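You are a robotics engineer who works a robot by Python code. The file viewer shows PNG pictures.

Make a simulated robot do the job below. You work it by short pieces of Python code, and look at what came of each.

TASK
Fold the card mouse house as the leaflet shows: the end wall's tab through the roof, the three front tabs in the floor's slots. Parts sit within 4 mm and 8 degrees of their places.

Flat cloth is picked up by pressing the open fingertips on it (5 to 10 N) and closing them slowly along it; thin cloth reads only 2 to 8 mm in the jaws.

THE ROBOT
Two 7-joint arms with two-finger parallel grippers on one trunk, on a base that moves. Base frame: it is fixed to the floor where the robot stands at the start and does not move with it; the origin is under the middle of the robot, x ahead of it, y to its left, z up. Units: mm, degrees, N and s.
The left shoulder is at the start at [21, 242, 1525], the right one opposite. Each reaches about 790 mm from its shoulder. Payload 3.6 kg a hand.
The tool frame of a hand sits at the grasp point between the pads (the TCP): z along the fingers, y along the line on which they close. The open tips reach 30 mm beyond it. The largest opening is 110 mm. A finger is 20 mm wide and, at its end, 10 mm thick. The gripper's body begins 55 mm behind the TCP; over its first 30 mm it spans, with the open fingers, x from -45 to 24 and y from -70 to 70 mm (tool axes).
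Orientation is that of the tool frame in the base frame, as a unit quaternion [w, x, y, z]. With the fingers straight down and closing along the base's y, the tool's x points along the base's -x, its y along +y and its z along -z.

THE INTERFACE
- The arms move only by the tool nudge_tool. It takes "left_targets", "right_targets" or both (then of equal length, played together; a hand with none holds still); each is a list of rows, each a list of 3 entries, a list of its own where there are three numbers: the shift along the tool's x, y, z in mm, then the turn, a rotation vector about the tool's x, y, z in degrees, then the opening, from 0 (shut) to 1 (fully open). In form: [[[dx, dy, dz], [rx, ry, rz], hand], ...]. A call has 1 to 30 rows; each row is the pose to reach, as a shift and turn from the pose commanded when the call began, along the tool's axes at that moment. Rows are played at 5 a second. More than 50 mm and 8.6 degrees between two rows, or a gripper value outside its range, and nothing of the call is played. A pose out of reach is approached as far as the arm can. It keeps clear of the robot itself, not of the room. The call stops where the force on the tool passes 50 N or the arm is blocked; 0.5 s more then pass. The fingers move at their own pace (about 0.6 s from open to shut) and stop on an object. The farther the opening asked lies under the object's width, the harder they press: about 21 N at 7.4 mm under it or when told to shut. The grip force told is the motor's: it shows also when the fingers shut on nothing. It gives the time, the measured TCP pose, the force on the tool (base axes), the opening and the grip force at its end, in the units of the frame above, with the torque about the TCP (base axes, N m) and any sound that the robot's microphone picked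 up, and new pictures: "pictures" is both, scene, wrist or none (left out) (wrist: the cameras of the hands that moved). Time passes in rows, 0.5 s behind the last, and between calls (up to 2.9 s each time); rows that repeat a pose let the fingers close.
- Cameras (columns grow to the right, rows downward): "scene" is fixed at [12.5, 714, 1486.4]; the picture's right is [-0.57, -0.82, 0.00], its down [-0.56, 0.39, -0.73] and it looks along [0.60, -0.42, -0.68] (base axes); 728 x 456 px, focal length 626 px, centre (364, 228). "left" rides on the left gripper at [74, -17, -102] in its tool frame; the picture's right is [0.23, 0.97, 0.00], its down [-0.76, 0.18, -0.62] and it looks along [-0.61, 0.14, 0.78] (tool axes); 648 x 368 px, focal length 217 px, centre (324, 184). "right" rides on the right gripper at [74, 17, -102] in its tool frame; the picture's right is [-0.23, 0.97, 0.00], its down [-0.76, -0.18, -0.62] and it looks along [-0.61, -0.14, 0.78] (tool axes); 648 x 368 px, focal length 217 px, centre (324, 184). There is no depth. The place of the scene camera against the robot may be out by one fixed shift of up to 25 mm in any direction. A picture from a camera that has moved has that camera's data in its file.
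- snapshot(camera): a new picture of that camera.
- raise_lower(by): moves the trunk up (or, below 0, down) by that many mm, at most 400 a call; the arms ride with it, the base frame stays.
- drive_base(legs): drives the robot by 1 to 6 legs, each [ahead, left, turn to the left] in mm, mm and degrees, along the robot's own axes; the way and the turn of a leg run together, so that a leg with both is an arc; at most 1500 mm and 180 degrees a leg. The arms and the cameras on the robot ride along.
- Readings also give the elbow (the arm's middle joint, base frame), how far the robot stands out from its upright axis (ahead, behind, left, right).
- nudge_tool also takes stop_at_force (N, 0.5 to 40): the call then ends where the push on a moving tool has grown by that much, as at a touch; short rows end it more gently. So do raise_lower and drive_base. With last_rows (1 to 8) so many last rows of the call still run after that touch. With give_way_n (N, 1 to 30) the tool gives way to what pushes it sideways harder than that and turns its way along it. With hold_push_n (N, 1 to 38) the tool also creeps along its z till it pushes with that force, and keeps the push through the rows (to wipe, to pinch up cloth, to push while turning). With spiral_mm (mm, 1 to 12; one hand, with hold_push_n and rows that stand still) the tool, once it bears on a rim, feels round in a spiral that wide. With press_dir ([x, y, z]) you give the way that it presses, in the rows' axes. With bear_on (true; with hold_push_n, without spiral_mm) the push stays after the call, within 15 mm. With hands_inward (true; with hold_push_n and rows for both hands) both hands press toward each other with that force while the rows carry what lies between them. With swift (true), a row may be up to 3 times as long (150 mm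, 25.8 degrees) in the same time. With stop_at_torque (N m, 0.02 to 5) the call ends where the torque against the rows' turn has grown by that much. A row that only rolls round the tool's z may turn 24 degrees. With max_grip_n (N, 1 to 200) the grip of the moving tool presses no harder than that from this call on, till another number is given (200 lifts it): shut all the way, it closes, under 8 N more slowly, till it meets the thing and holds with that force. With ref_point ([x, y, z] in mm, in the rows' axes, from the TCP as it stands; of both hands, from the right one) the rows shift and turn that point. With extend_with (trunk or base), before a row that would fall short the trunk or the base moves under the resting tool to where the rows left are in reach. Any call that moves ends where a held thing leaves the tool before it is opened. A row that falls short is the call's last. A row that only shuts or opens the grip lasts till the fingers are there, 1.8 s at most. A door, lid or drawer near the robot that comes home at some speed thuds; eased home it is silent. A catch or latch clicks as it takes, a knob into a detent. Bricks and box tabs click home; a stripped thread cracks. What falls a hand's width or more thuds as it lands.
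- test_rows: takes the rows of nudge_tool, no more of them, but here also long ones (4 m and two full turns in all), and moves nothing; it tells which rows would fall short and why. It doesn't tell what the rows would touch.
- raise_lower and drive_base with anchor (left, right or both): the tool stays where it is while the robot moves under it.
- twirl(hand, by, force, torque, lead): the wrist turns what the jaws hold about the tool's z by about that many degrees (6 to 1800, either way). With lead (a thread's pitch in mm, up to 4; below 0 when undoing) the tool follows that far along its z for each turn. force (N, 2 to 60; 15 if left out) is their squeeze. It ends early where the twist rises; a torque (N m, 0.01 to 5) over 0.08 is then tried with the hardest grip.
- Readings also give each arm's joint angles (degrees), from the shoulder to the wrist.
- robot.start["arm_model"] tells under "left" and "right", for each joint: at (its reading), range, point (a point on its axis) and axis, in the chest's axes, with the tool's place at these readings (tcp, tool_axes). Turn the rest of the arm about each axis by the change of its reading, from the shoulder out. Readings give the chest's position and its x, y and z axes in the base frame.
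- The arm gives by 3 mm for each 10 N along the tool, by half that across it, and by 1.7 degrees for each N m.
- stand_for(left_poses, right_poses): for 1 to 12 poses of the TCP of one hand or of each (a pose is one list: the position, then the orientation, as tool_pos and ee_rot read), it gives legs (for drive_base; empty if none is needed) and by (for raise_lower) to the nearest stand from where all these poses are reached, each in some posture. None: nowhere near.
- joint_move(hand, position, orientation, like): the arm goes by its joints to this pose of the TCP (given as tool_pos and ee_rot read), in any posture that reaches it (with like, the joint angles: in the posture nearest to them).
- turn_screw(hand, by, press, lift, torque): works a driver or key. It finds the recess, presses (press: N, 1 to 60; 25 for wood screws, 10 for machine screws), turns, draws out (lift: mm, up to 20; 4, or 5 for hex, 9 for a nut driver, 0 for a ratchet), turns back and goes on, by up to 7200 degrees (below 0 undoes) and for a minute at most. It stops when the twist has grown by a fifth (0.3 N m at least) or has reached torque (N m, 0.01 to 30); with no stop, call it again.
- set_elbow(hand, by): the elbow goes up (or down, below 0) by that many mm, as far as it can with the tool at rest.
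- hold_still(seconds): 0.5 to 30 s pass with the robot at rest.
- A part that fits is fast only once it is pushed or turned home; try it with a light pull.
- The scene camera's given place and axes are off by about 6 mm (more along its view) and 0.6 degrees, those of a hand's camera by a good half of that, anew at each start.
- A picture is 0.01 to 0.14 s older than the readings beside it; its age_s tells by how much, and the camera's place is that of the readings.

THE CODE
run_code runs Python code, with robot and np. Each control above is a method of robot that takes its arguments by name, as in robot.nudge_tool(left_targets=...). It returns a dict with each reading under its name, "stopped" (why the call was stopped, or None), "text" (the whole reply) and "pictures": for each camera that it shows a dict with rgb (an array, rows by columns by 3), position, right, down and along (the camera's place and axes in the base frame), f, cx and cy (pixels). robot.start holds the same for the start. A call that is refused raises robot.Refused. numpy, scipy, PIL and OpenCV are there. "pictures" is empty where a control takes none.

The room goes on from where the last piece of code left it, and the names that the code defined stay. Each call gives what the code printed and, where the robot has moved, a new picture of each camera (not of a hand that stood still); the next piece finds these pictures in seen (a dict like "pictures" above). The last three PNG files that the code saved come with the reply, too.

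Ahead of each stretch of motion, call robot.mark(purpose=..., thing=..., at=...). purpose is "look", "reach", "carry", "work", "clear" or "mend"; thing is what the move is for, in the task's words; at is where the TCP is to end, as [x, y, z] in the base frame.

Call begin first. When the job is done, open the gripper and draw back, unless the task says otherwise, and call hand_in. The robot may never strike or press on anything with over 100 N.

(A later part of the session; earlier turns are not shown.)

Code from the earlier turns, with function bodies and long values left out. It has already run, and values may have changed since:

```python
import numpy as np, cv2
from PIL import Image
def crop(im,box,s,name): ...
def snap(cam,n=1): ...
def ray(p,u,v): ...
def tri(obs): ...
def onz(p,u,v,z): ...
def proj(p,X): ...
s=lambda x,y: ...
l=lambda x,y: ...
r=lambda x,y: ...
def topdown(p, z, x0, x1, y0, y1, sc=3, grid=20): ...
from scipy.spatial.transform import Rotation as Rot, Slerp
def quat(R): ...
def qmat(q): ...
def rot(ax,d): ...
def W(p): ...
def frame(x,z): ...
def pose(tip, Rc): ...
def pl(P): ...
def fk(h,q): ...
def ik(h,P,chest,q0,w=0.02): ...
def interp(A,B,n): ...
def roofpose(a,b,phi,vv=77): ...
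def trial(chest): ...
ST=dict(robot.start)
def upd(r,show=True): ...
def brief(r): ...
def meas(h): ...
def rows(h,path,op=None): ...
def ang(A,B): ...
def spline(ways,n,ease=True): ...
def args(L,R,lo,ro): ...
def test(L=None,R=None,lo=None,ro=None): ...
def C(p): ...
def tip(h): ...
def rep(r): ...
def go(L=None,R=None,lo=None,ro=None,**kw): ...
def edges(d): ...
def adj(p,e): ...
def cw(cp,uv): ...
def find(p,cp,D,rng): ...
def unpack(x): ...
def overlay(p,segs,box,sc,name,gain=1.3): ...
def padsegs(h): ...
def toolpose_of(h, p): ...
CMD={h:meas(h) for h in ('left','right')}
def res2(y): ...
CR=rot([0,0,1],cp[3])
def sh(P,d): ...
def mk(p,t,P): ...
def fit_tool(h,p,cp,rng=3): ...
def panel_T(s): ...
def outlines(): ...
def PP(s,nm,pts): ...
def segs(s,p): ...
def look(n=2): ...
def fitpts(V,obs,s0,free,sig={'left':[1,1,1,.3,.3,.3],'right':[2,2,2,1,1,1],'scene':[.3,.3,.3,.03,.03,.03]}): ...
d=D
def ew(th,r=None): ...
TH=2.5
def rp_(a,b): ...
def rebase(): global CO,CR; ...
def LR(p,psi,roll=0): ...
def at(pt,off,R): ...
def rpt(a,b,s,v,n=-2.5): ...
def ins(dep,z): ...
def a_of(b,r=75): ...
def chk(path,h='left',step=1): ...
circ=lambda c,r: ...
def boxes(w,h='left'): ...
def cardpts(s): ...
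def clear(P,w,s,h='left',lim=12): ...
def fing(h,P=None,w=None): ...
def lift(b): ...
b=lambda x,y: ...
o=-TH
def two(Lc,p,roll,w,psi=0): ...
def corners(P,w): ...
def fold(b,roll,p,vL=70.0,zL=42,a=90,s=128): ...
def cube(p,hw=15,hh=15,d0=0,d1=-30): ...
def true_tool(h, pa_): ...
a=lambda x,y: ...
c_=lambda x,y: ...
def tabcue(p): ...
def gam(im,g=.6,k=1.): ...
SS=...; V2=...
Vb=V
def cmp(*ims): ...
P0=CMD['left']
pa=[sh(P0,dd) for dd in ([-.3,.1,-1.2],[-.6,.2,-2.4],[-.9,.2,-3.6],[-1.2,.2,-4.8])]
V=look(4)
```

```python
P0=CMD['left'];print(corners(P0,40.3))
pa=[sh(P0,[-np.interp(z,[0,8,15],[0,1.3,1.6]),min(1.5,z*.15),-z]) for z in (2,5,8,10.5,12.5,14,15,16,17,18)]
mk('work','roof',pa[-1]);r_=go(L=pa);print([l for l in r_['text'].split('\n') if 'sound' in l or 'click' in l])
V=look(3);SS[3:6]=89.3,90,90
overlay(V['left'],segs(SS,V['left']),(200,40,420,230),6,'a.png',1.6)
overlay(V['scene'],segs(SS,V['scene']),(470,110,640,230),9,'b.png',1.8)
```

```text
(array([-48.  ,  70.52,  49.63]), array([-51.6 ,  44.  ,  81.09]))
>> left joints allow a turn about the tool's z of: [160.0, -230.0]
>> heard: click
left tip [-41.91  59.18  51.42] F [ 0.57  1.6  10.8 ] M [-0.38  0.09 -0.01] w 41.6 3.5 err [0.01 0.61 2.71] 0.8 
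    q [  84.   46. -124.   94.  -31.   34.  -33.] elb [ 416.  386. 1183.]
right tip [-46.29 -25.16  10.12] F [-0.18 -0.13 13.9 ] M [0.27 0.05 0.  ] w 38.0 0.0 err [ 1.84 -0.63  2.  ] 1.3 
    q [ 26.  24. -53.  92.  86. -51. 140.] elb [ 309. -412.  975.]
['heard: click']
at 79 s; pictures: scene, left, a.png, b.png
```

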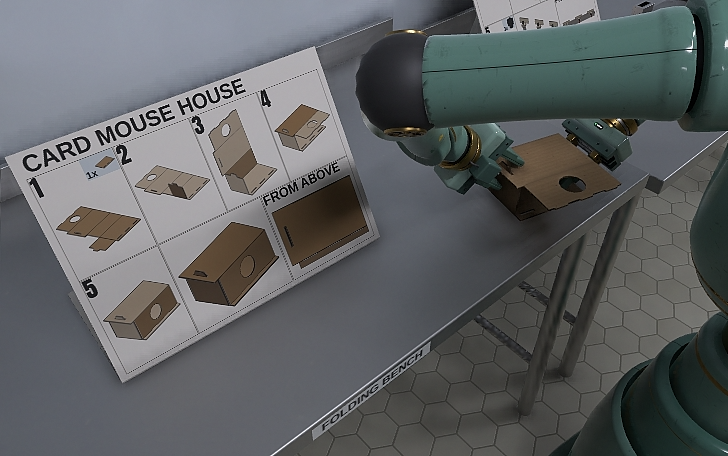

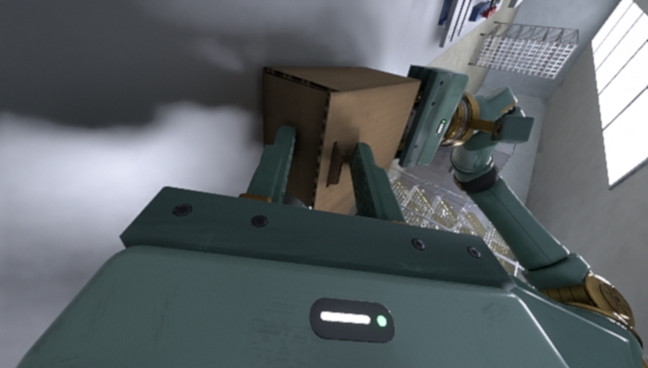

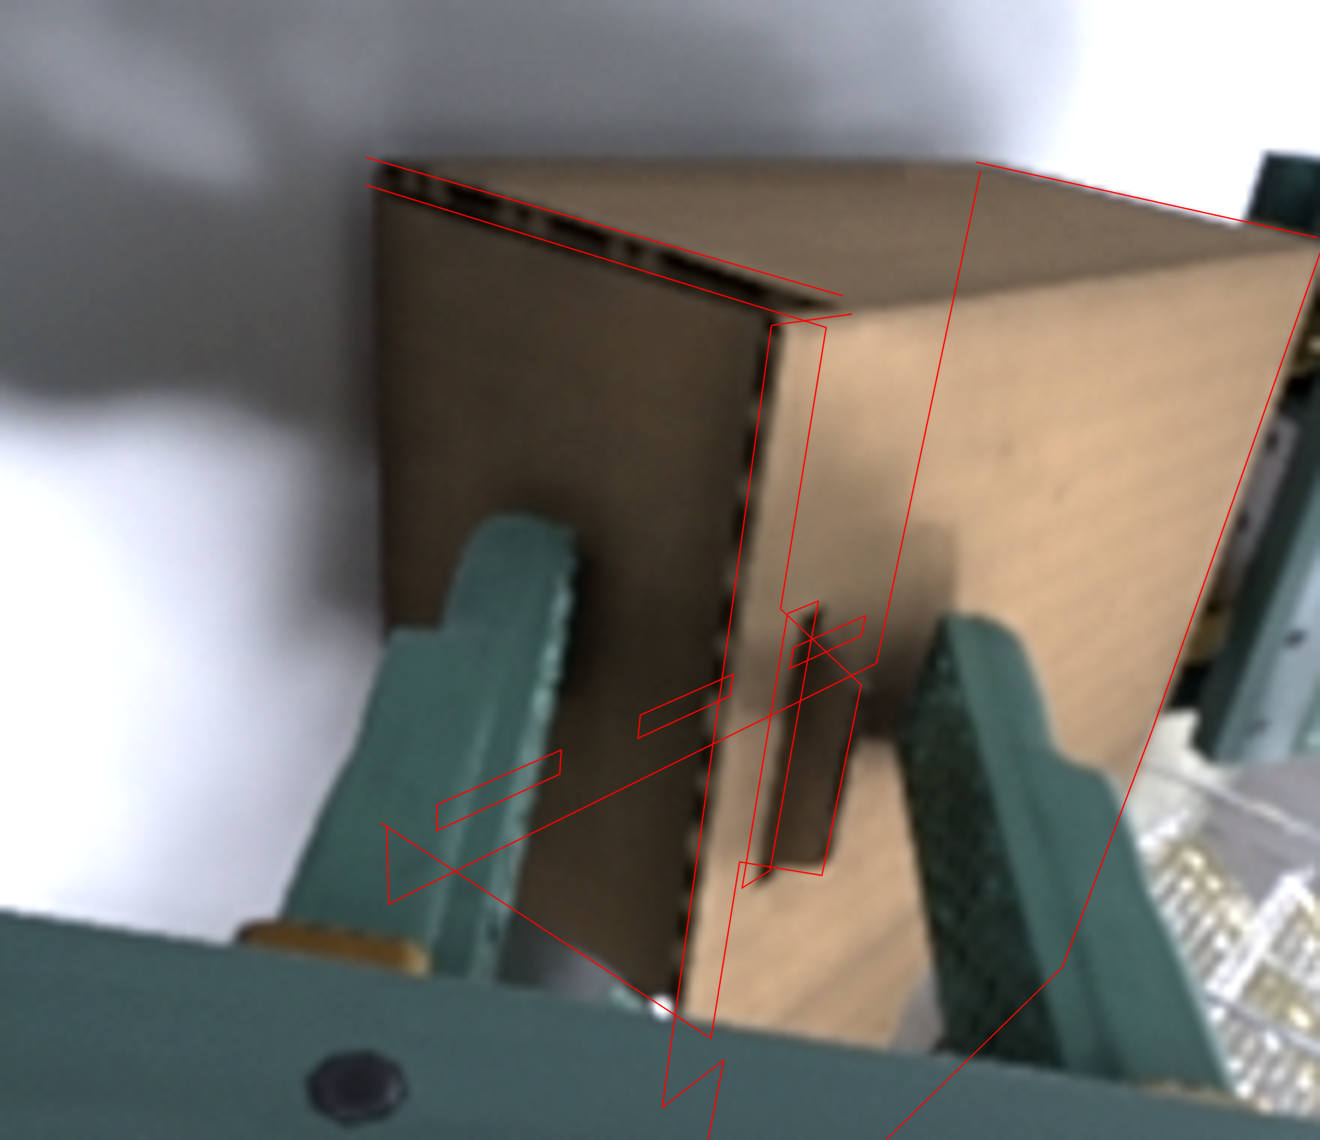

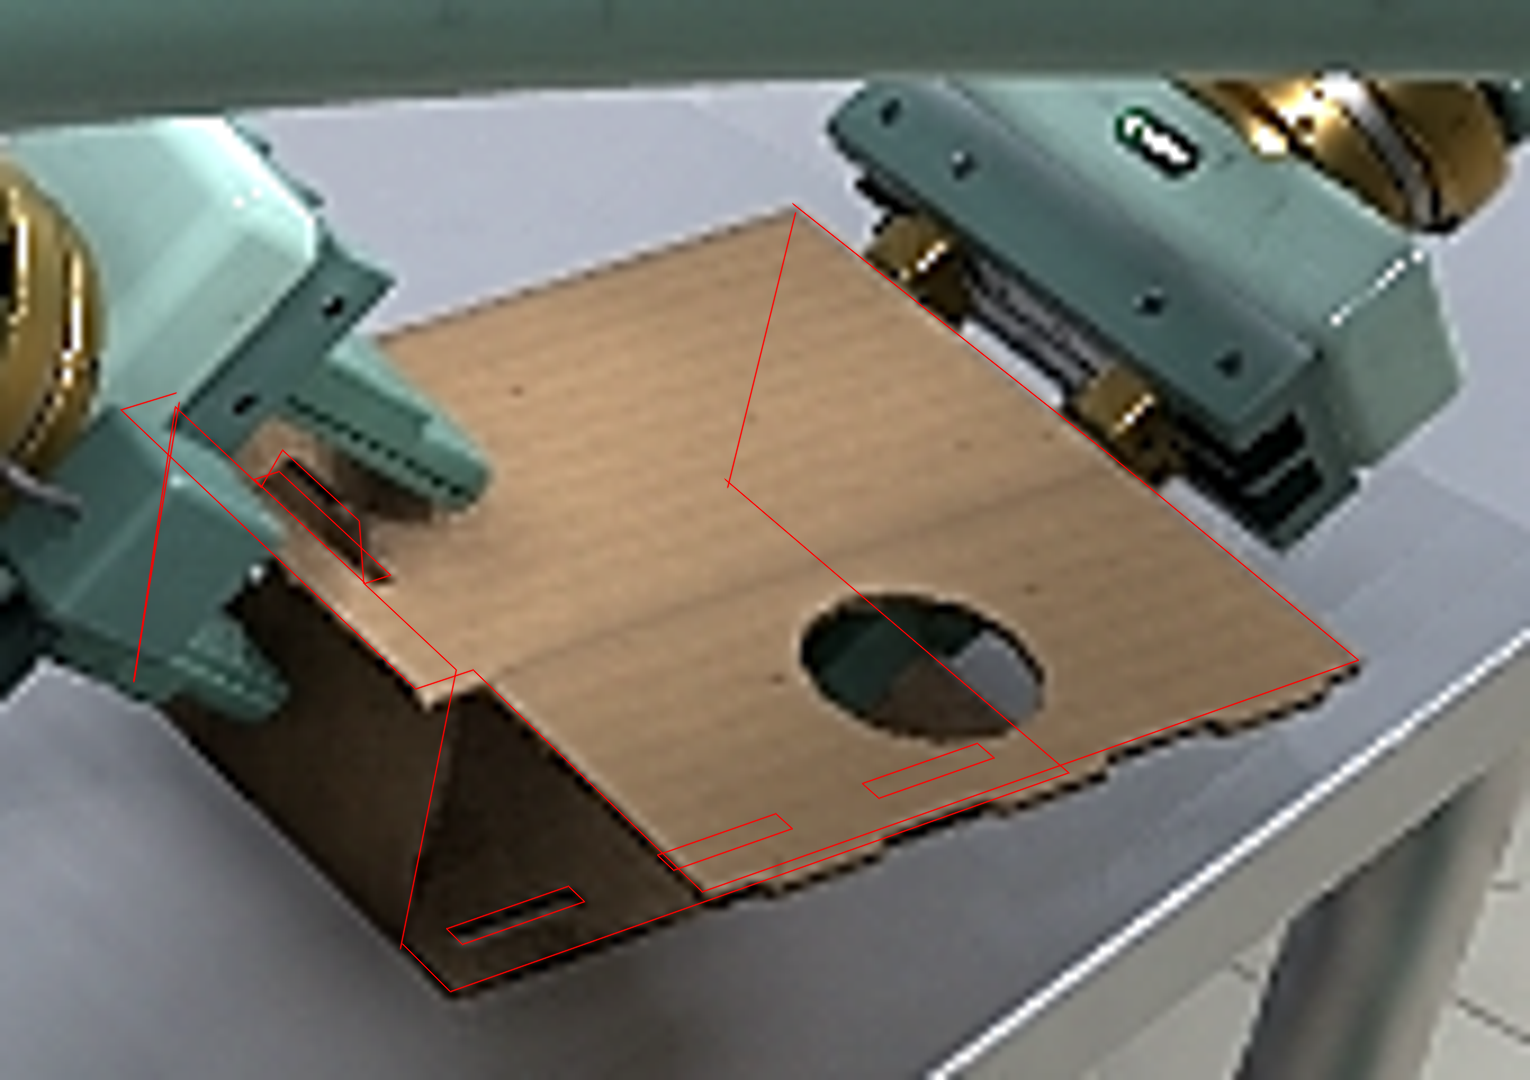

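```python
P0=CMD['left'];Vp=V
pa=[sh(P0,dd) for dd in ([0,.5,4],[0,2,8],[0,3,10])]
mk('clear','roof',pa[-1]);go(L=pa)
V=look(3)
overlay(V['left'],segs(SS,V['left']),(200,40,420,230),6,'a.png',1.6)
overlay(V['scene'],segs(SS,V['scene']),(470,110,640,230),9,'b.png',1.8)
```

```text
>> left joints allow a turn about the tool's z of: [160.0, -230.0]
left tip [-41.25  61.44  56.83] F [0.69 0.81 0.4 ] M [-0.01 -0.02  0.01] w 40.1 0.1 err [ 0.61 -0.28 -1.69] 0.6 
    q [  86.   47. -125.   95.  -32.   33.  -32.] elb [ 415.  387. 1188.]
right tip [-46.06 -25.11  10.16] F [-0.49 -0.07 14.  ] M [0.31 0.1  0.02] w 38.2 0.0 err [ 2.03 -0.61  2.  ] 1.4 
    q [ 26.  24. -53.  92.  86. -51. 140.] elb [ 309. -412.  975.]
at 80 s; pictures: scene, left, a.png, b.png
```

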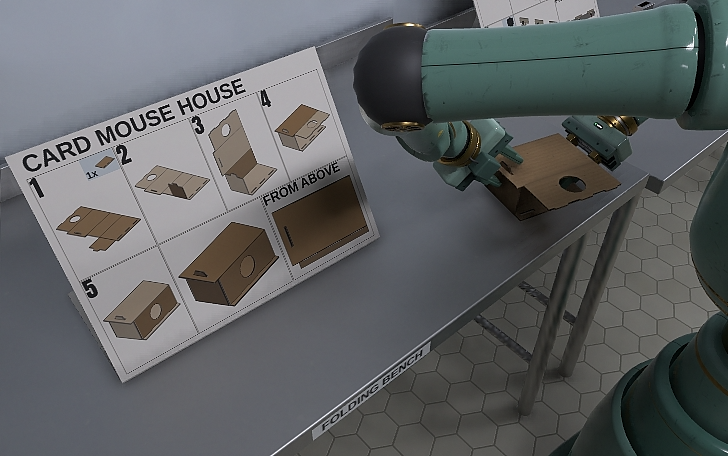

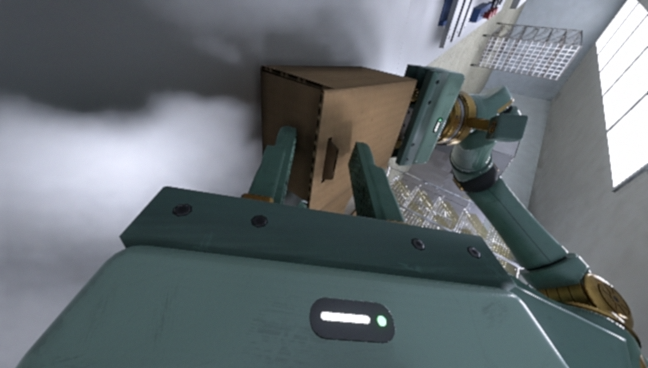

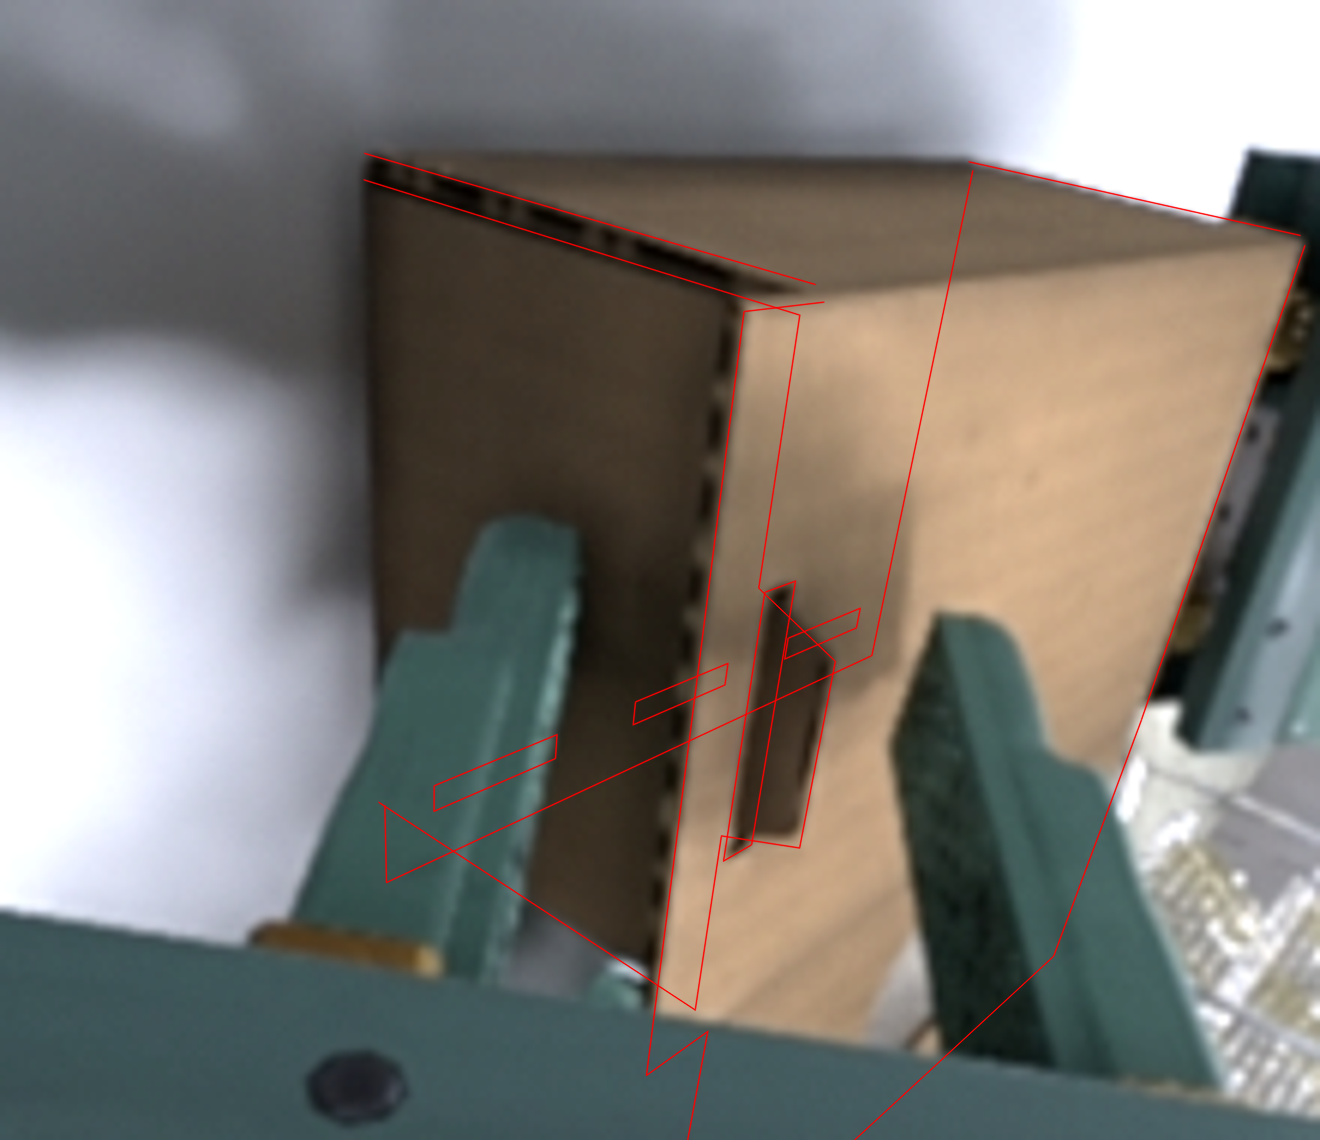

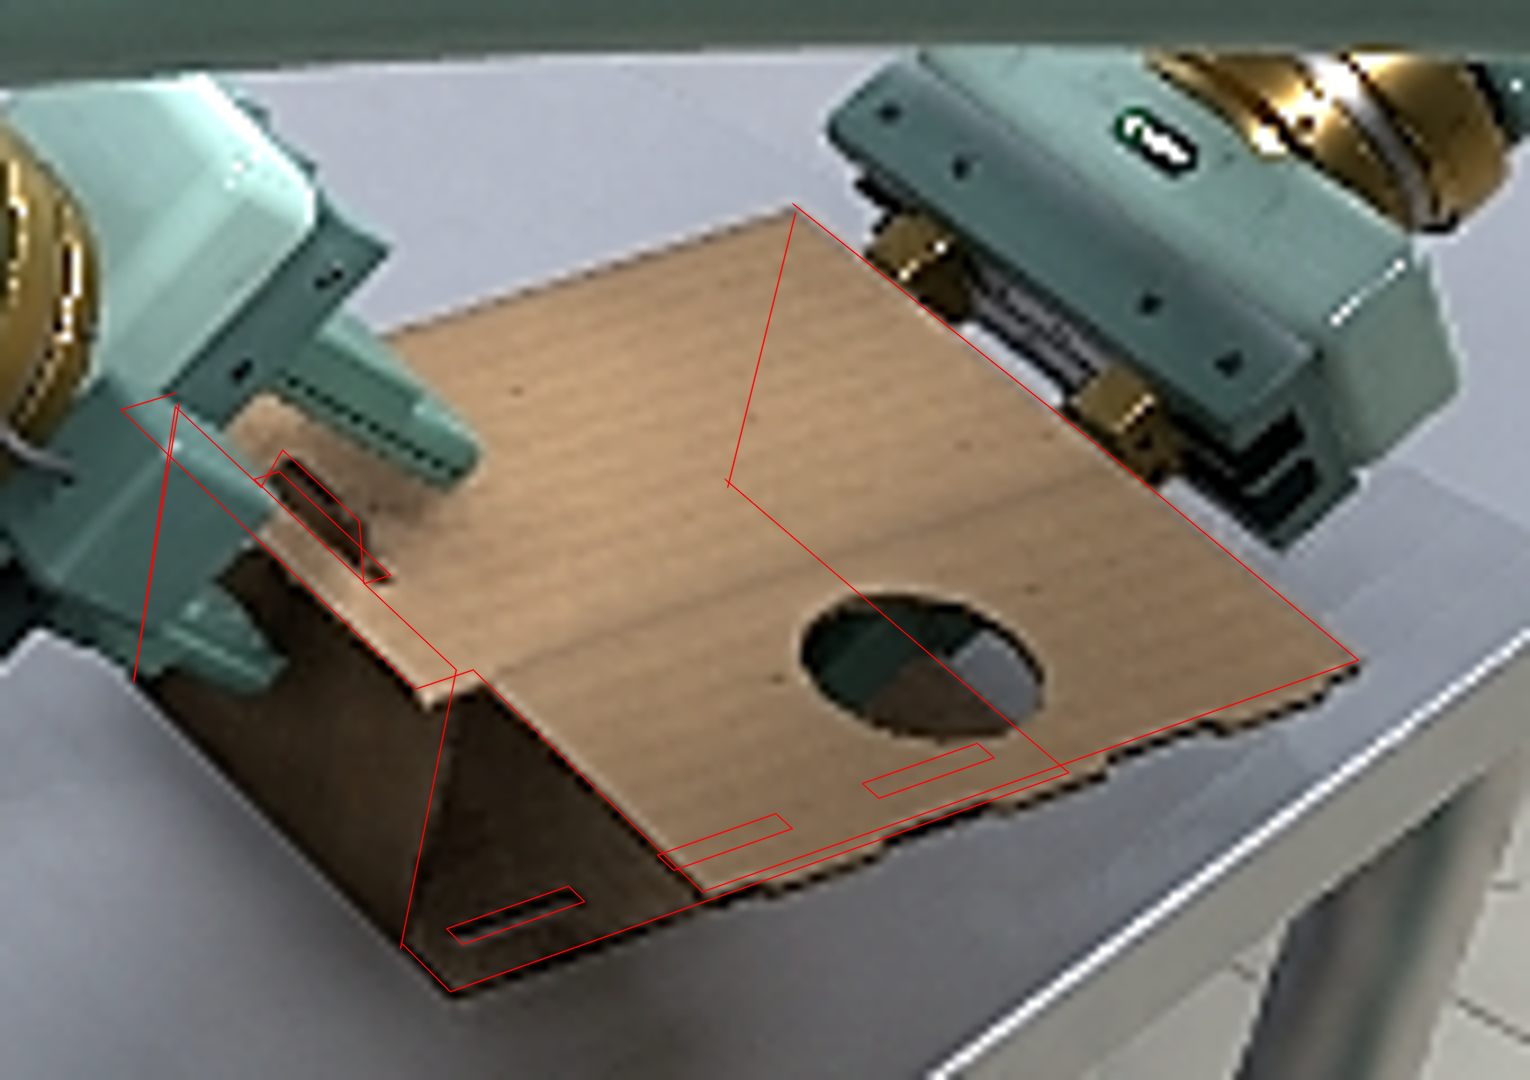

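```python
SS[:3]=[-.3,0,.1];rebase();SS[3:7]=89.4,90,90,1.3
def fpose(c,p,psi,v=-36,r=47,gap=0):
    R=LR(p,psi);s=[0,0,0,90,90,90,c];X=C(PP(s,'front',(155+r,v,-TH-gap))[0])+[0,0,-.6];n=CR.T@panel_T(s)['front'][0][:,2]  # inside normal = push direction
    nt=R.T@n;off=np.array([0,6.5*np.clip(nt[1]*4,-1,1),-4.5])+4*nt
    return at(X,off,R)
CMD['left']=sh(CMD['left'],[.3,0,-1.2]);P0=CMD['left']
ways=[P0,sh(P0,[-2,21,16]),pose([-75,62,104],LR(48,22)),pose([-125,0,96],LR(58,65)),fpose(0,62,80,gap=4)]
pa=spline(ways,19);ws=np.interp(np.arange(19),[0,3,10],[41,41,0])
for P,w_ in zip(pa,ws): print(C(P[0]+30*P[1][:,2]),clear(P,w_,SS))
cs=[3,9,17,26,35,44,52,59,65,70,73]
fo=[fpose(c,np.interp(c,[0,73],[62,48]),np.interp(c,[0,60],[80,88])) for c in cs]
for P,c in zip(fo,cs): print(c,C(P[0]+30*P[1][:,2]),clear(P,0,[0,0,0,90,90,90,c]))
chk(pa+fo,step=4);test(pa+fo,None,list(ws/110)+[0]*11)
```

```text
[-42.06  73.93  64.62] {'f+/end': 7.9}
[-43.09  82.36  71.64] {'f+/end': 10.6}
[-43.37  82.66  77.97] {}
[-46.62  80.68  85.21] {'f-/roof': 11.8}
[-53.22  76.64  92.96] {}
[-62.41  70.82  99.92] {}
[-72.12  64.19 103.87] {}
[-79.92  57.67 103.66] {}
[-88.28  50.22 102.96] {}
[-97.03  41.93 102.06] {}
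[-105.43   33.04  100.96] {}
[-112.8    23.9    99.72] {}
[-118.7    14.82   98.39] {}
[-122.92    6.1    97.01] {}
[-125.59   -2.16   95.48] {}
[-127.33  -11.06   91.28] {}
[-128.4   -20.11   85.38] {}
[-129.    -28.88   79.18] {'f-/front': 8.4}
[-129.27  -37.36   73.28] {'f-/front': 2.6, 'f+/front': 7.6}
3 [-129.46  -37.31   66.89] {'f-/front': -1.8, 'f+/front': 2.3}
9 [-129.46  -37.2    62.1 ] {'f-/front': -1.8, 'f+/front': 1.5}
17 [-128.69  -37.06   55.74] {'f-/front': -1.8, 'f+/front': 0.6}
26 [-129.42  -36.59   47.05] {'f-/front': -1.9, 'f+/front': -0.7}
35 [-129.02  -36.23   38.55] {'f-/front': -1.4, 'f+/front': -1.4}
44 [-127.51  -36.     30.45] {'f-/front': -0.5, 'f+/front': -1.8}
52 [-125.25  -35.88   23.74] {'f-/front': 0.7, 'f+/front': -1.7}
59 [-120.88  -35.92   19.77] {'f-/front': 1.5, 'f+/front': -1.2}
65 [-116.64  -35.93   16.93] {'f-/front': 2.3, 'f-/table': 10.7, 'f+/front': -1.2}
70 [-112.9   -35.93   14.91] {'f-/front': 2.9, 'f-/table': 8.6, 'f+/front': -1.3}
73 [-110.58  -35.94   13.85] {'f-/front': 3.3, 'f-/table': 7.4, 'f+/front': -1.4}
0 [  88.   48. -125.   96.  -32.   35.  -32.] 0.0 elb [ 410.  394. 1196.] wr [ 562.  239. 1005.] kn [539. 307. 983.] leaflet: wr 140 kn 137 fore 150
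4 [ 100.   51. -137.  108.  -31.   20.  -13.] 0.0 elb [ 405.  404. 1241.] wr [ 529.  233. 1044.] kn [ 514.  303. 1023.] leaflet: wr 187 kn 180 fore 197
8 [  85.   59. -117.  129. -141.   33.  104.] 0.0 elb [ 369.  429. 1199.] wr [ 449.  182. 1072.] kn [ 503.  219. 1110.] leaflet: wr 282 kn 247 fore 283
12 [  78.   49. -108.  137. -161.   66.  131.] 25.6 elb [ 403.  392. 1168.] wr [ 411.  113. 1093.] kn [ 463.  138. 1141.] leaflet: wr 352 kn 324 fore 315
16 [  95.   20. -125.  133. -161.   80.  169.] 29.6 elb [ 492.  259. 1227.] wr [ 390.   22. 1096.] kn [ 437.   13. 1153.] leaflet: wr 419 kn 419 fore 315
20 [  89.   15. -121.  127. -161.   88.  169.] 37.8 elb [ 494.  233. 1192.] wr [ 390.  -11. 1075.] kn [ 440.  -17. 1131.] leaflet: wr 432 kn 429 fore 310
24 [  85.   12. -122.  120. -161.   88.  169.] 64.5 elb [ 492.  219. 1171.] wr [ 398.  -24. 1045.] kn [ 449.  -30. 1101.] leaflet: wr 425 kn 422 fore 304
28 [  84.   10. -123.  115. -161.   87.  169.] 77.8 elb [ 491.  207. 1164.] wr [ 409.  -34. 1028.] kn [ 459.  -41. 1084.] leaflet: wr 420 kn 419 fore 302
29 [  84.   10. -124.  114. -161.   87.  169.] 79.0 elb [ 491.  206. 1164.] wr [ 411.  -35. 1026.] kn [ 460.  -41. 1083.] leaflet: wr 419 kn 418 fore 302
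left hand would fall short: row 12, 13, 14, 15, 16, 17, 18, 19, 20, 21, 22, 23, 24, 25, 26, 27, 28, 29, 30 (row 12: joint 5 at its end (1 is at the shoulder); short by 13.0 mm and 6.0 degrees; another posture of the arm reaches the last pose; with extend_with the robot looks for a place from which the rows are in reach)
at 80 s; pictures: scene
```

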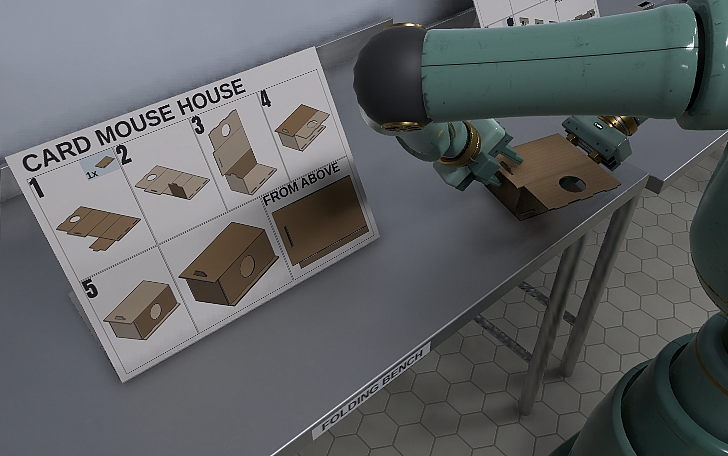

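```python
A=np.array(ST['chest axes']).T;ch=np.array(ST['chest position']);q0=np.array(ST['left_joint angles'])
def sim(path,q=q0,start=None):
    q=q.copy();Q=[];prev=start or CMD['left']
    for P in path:
        for t in (.34,.67,1,1):
            Rt=prev[1]@Rot.from_rotvec(t*Rot.from_matrix(prev[1].T@P[1]).as_rotvec()).as_matrix();pt=prev[0]+(P[0]-prev[0])*t
            p,R,pts,axs=fk('left',q);J=np.r_[np.cross(axs,p-pts).T/300,axs.T]
            e=np.r_[(A.T@(pt-ch)-p)/300,Rot.from_matrix(A.T@Rt@R.T).as_rotvec()]
            q=q+np.degrees(J.T@np.linalg.solve(J@J.T+1e-4*np.eye(6),e))
        Q.append(q);prev=P
    return np.array(Q)
best=[]
for p1 in (25,32,40):
  for s1 in (10,25):
    for p2 in (25,35,45):
      for s2 in (35,50,65):
        ways=[P0,sh(P0,[-2,21,16]),pose([-48,74,92],LR(p1,s1)),pose([-80,40,102],LR(p2,s2)),fpose(0,55,80,gap=4)]
        Q=sim(spline(ways,14));best.append((np.abs(np.diff(np.r_[[q0],Q],axis=0)).sum().round(),p1,s1,p2,s2,Q[-1].round(),Q[:,2].min().round(),Q[:,3].max().round()))
for b_ in sorted(best,key=lambda x:x[0])[:14]: print(b_)
```

```text
(np.float64(466.0), 32, 10, 35, 50, array([  54.,   27., -101.,  134.,   46., -116.,   35.]), np.float64(-126.0), np.float64(138.0))
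(np.float64(466.0), 32, 25, 35, 50, array([  52.,   27.,  -99.,  134.,   46., -117.,   34.]), np.float64(-126.0), np.float64(139.0))
(np.float64(468.0), 32, 10, 35, 35, array([  60.,   25., -107.,  134.,   48., -115.,   41.]), np.float64(-126.0), np.float64(139.0))
(np.float64(470.0), 32, 10, 35, 65, array([  48.,   28.,  -95.,  134.,   45., -117.,   30.]), np.float64(-126.0), np.float64(139.0))
(np.float64(472.0), 32, 25, 35, 35, array([  58.,   26., -105.,  134.,   48., -115.,   39.]), np.float64(-126.0), np.float64(139.0))
(np.float64(472.0), 32, 25, 35, 65, array([  46.,   28.,  -93.,  134.,   44., -118.,   28.]), np.float64(-126.0), np.float64(139.0))
(np.float64(472.0), 40, 10, 35, 35, array([  65.,   24., -111.,  134.,   49., -114.,   45.]), np.float64(-132.0), np.float64(139.0))
(np.float64(476.0), 40, 10, 35, 50, array([  62.,   25., -108.,  134.,   49., -114.,   42.]), np.float64(-133.0), np.float64(138.0))
(np.float64(479.0), 40, 10, 35, 65, array([  59.,   26., -106.,  134.,   48., -115.,   40.]), np.float64(-134.0), np.float64(139.0))
(np.float64(479.0), 40, 25, 35, 50, array([  62.,   25., -108.,  134.,   49., -114.,   42.]), np.float64(-135.0), np.float64(139.0))
(np.float64(480.0), 40, 25, 35, 35, array([  64.,   24., -110.,  134.,   49., -114.,   44.]), np.float64(-134.0), np.float64(139.0))
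(np.float64(481.0), 32, 25, 45, 65, array([  63.,   25., -109.,  134.,   49., -114.,   44.]), np.float64(-127.0), np.float64(139.0))
(np.float64(482.0), 40, 25, 35, 65, array([  59.,   26., -106.,  134.,   48., -115.,   40.]), np.float64(-135.0), np.float64(139.0))
(np.float64(486.0), 25, 25, 35, 50, array([  39.,   28.,  -87.,  134.,   41., -118.,   23.]), np.float64(-126.0), np.float64(139.0))
at 80 s; pictures: none, as the robot has not moved
```

```python
ways=[P0,sh(P0,[-2,21,16]),pose([-48,74,92],LR(33,14)),pose([-80,40,102],LR(35,48)),fpose(0,53,70,gap=4)]
pa=spline(ways,19);ws=np.interp(np.arange(19),[0,3,10],[41,41,0])
fo=[fpose(c,np.interp(c,[0,73],[53,47]),np.interp(c,[0,60],[70,78])) for c in cs]
for P,w_ in zip(pa,ws): print(C(P[0]+30*P[1][:,2]),clear(P,w_,SS))
for P,c in zip(fo,cs): print(c,C(P[0]+30*P[1][:,2]),clear(P,0,[0,0,0,90,90,90,c]))
print(sim(pa+fo).round()[::2]);test(pa+fo,None,list(ws/110)+[0]*11)
```

```text
[-42.08  73.49  64.7 ] {'f+/end': 8.2}
[-43.04  81.96  71.32] {'f+/end': 10.2}
[-42.92  82.37  76.69] {}
[-43.49  80.74  82.01] {'f-/roof': 10.5}
[-45.15  78.07  87.02] {'f-/roof': 6.9}
[-47.54  74.66  91.32] {'f-/end': 9.9, 'f-/roof': 5.2}
[-49.89  71.43  94.11] {'f-/end': 8.1, 'f-/roof': 8.7}
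[-53.86  67.12  96.67] {'f-/end': 7.1}
[-59.44  61.57  98.95] {'f-/end': 9.6}
[-66.17  54.9  100.72] {}
[-73.42  47.38 101.77] {}
[-80.64  39.36 101.88] {}
[-88.8   29.62  99.38] {}
[-96.75  18.08  95.7 ] {}
[-104.27    5.96   91.45] {}
[-111.23   -5.96   87.06] {}
[-117.67  -17.32   82.77] {'f-/front': 9.7}
[-123.7   -28.13   78.62] {'f-/front': 6.0}
[-129.58  -38.7    74.52] {'f-/front': 2.4, 'f+/front': 8.8}
3 [-129.77  -38.65   68.08] {'f-/front': -1.8, 'f+/front': 3.5}
9 [-129.77  -38.54   63.2 ] {'f-/front': -2.0, 'f+/front': 2.6}
17 [-128.97  -38.4    56.74] {'f-/front': -1.9, 'f+/front': 1.4}
26 [-127.16  -38.19   49.54] {'f-/front': -1.9, 'f+/front': -0.2}
35 [-126.79  -37.29   40.52] {'f-/front': -2.5, 'f+/front': -1.5}
44 [-125.44  -36.51   31.93] {'f-/front': -1.9, 'f+/front': -2.4}
52 [-123.43  -35.92   24.83] {'f-/front': -0.9, 'f+/front': -2.5}
59 [-120.51  -35.61   19.68] {'f-/front': 0.1, 'f+/front': -2.1}
65 [-116.36  -35.63   16.87] {'f-/front': 0.7, 'f-/table': 10.4, 'f+/front': -1.8}
70 [-112.69  -35.64   14.86] {'f-/front': 1.2, 'f-/table': 8.3, 'f+/front': -1.9}
73 [-110.41  -35.65   13.81] {'f-/front': 1.6, 'f-/table': 7.3, 'f+/front': -2.0}
[[  88.   48. -125.   96.  -32.   35.  -32.]
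 [  89.   51. -126.   97.  -32.   36.  -31.]
 [  87.   54. -124.  101.  -27.   32.  -28.]
 [  85.   58. -122.  107.  -22.   21.  -22.]
 [  84.   60. -123.  118.  -15.   -1.  -14.]
 [  78.   61. -120.  128.   -8.  -25.   -5.]
 [  73.   56. -118.  135.    4.  -50.    2.]
 [  69.   47. -115.  138.   18.  -71.   10.]
 [  65.   38. -111.  138.   29.  -89.   18.]
 [  60.   30. -107.  136.   39. -102.   26.]
 [  59.   30. -108.  134.   35. -102.   27.]
 [  56.   29. -109.  131.   31. -102.   29.]
 [  54.   29. -110.  128.   27. -101.   32.]
 [  53.   28. -111.  125.   24. -100.   33.]
 [  53.   28. -111.  123.   22.  -98.   33.]]
left hand would fall short: row 19 (row 19: the arm would meet the robot's body; short by 5.0 mm and 1.0 degrees; another posture of the arm reaches the last pose; with extend_with the robot looks for a place from which the rows are in reach)
at 80 s; pictures: scene
```

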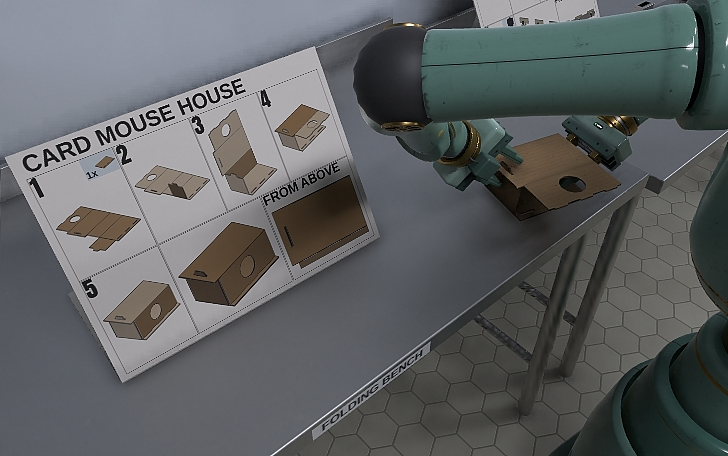

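```python
ways=[P0,sh(P0,[-2,22,17]),pose([-48,76,94],LR(33,14)),pose([-80,40,103],LR(35,46)),fpose(0,54,58,v=-33,r=45,gap=4)]
pa=spline(ways,17);ws=np.interp(np.arange(17),[0,2,8],[41,41,0])
fo=[fpose(c,np.interp(c,[0,73],[54,47]),np.interp(c,[0,65],[58,74]),v=-33,r=45) for c in cs]
print([clear(P,w_,SS,lim=6) for P,w_ in zip(pa,ws)])
t_=robot.test_rows(**args(pa+fo,None,list(ws/110)+[0]*11,None))['text'];print(t_)
if t_.startswith('every'):
    mk('reach','front wall',pa[-1]);go(L=pa,lo=ws/110)
    V=look(1);overlay(V['left'],segs(SS,V['left']),(60,0,560,300),3.2,'a.png')
```

```text
[{}, {}, {}, {}, {}, {}, {}, {}, {}, {}, {}, {}, {}, {}, {}, {}, {'f-/front': 2.4}]
every row is in reach
>> left joints allow a turn about the tool's z of: [220.0, -240.0]
left tip [-129.79  -37.2    75.26] F [ 0.49  0.07 -0.8 ] M [ 0.    0.   -0.01] w 0.0 16.4 err [-1.62  0.09  0.75] 0.6 
    q [  71.   34. -115.  136.   36.  -85.   14.] elb [ 437.  325. 1116.]
right tip [-45.79 -25.13  10.16] F [ 1.17 -0.44 13.1 ] M [ 0.23  0.08 -0.01] w 38.2 0.0 err [ 2.05 -0.71  2.  ] 1.4 
    q [ 26.  24. -53.  93.  86. -51. 140.] elb [ 309. -412.  975.]
at 84 s; pictures: scene, left, a.png
```

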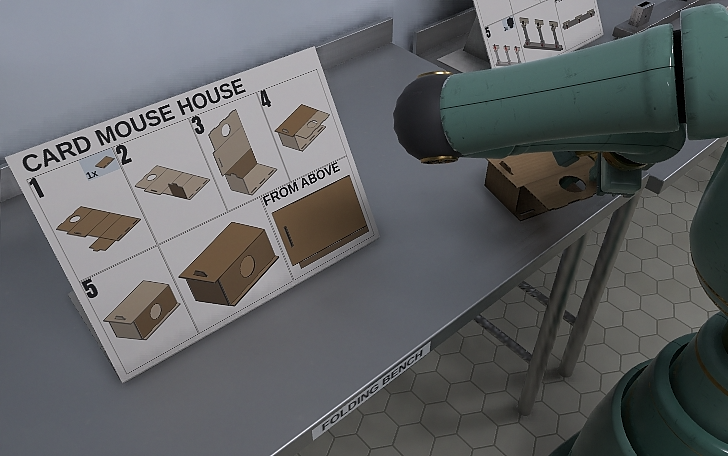

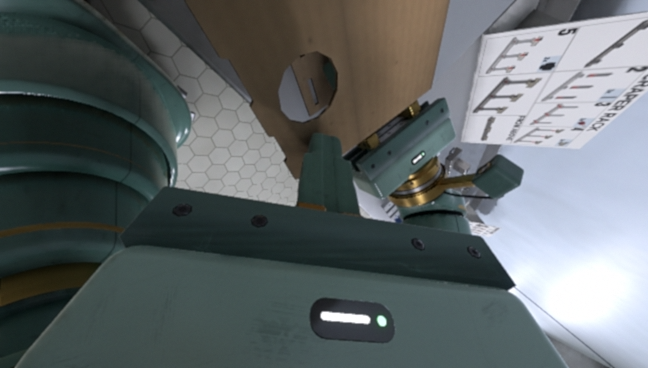

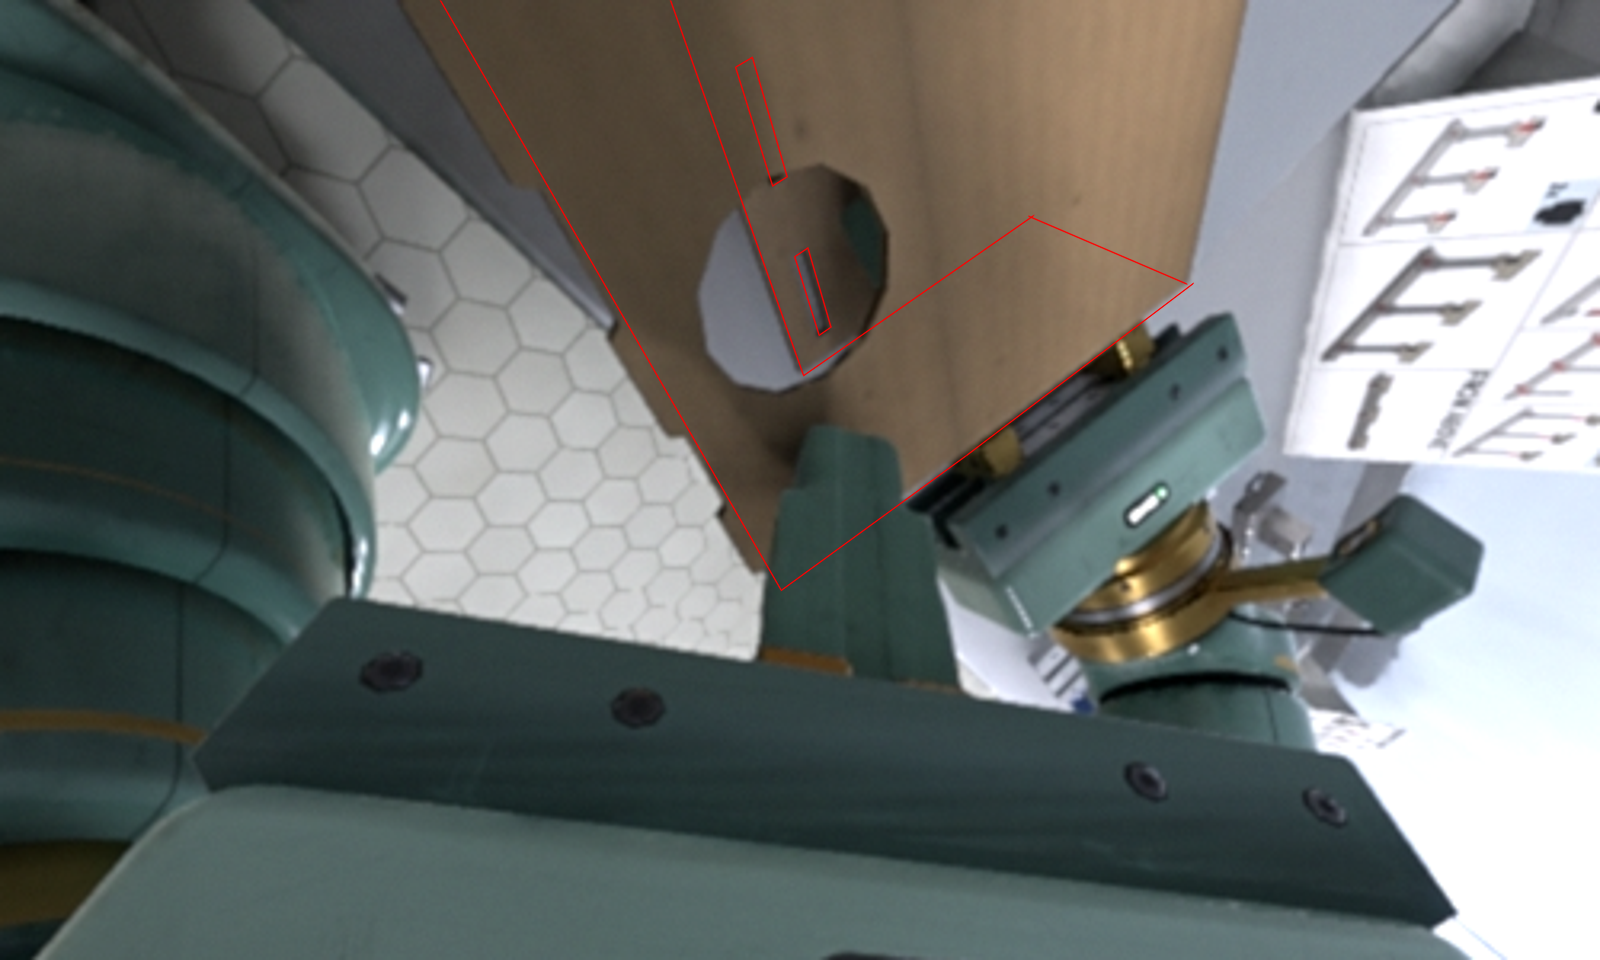

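```python
mk('work','front wall',fo[-1]);go(L=fo)
V=look(3);SS[6]=73
overlay(V['left'],segs(SS,V['left']),(160,0,520,220),4.4,'a.png',1.7)
overlay(V['scene'],segs(SS,V['scene']),(470,110,640,240),8,'b.png',1.8)
```

```text
>> left joints allow a turn about the tool's z of: [240.0, -240.0]
left tip [-110.67  -31.97   17.17] F [-1.75 -0.46  1.9 ] M [ 0.04 -0.04  0.01] w 0.0 16.8 err [-0.98  0.64  1.33] 0.4 
    q [  56.   30. -114.  124.   20.  -93.   30.] elb [ 403.  310. 1054.]
right tip [-46.01 -25.28  10.22] F [ 0.3   0.04 14.3 ] M [0.24 0.06 0.  ] w 38.0 0.1 err [ 1.86 -0.84  2.1 ] 1.3 
    q [ 26.  24. -53.  92.  86. -51. 140.] elb [ 309. -412.  975.]
at 86 s; pictures: scene, left, a.png, b.png
```

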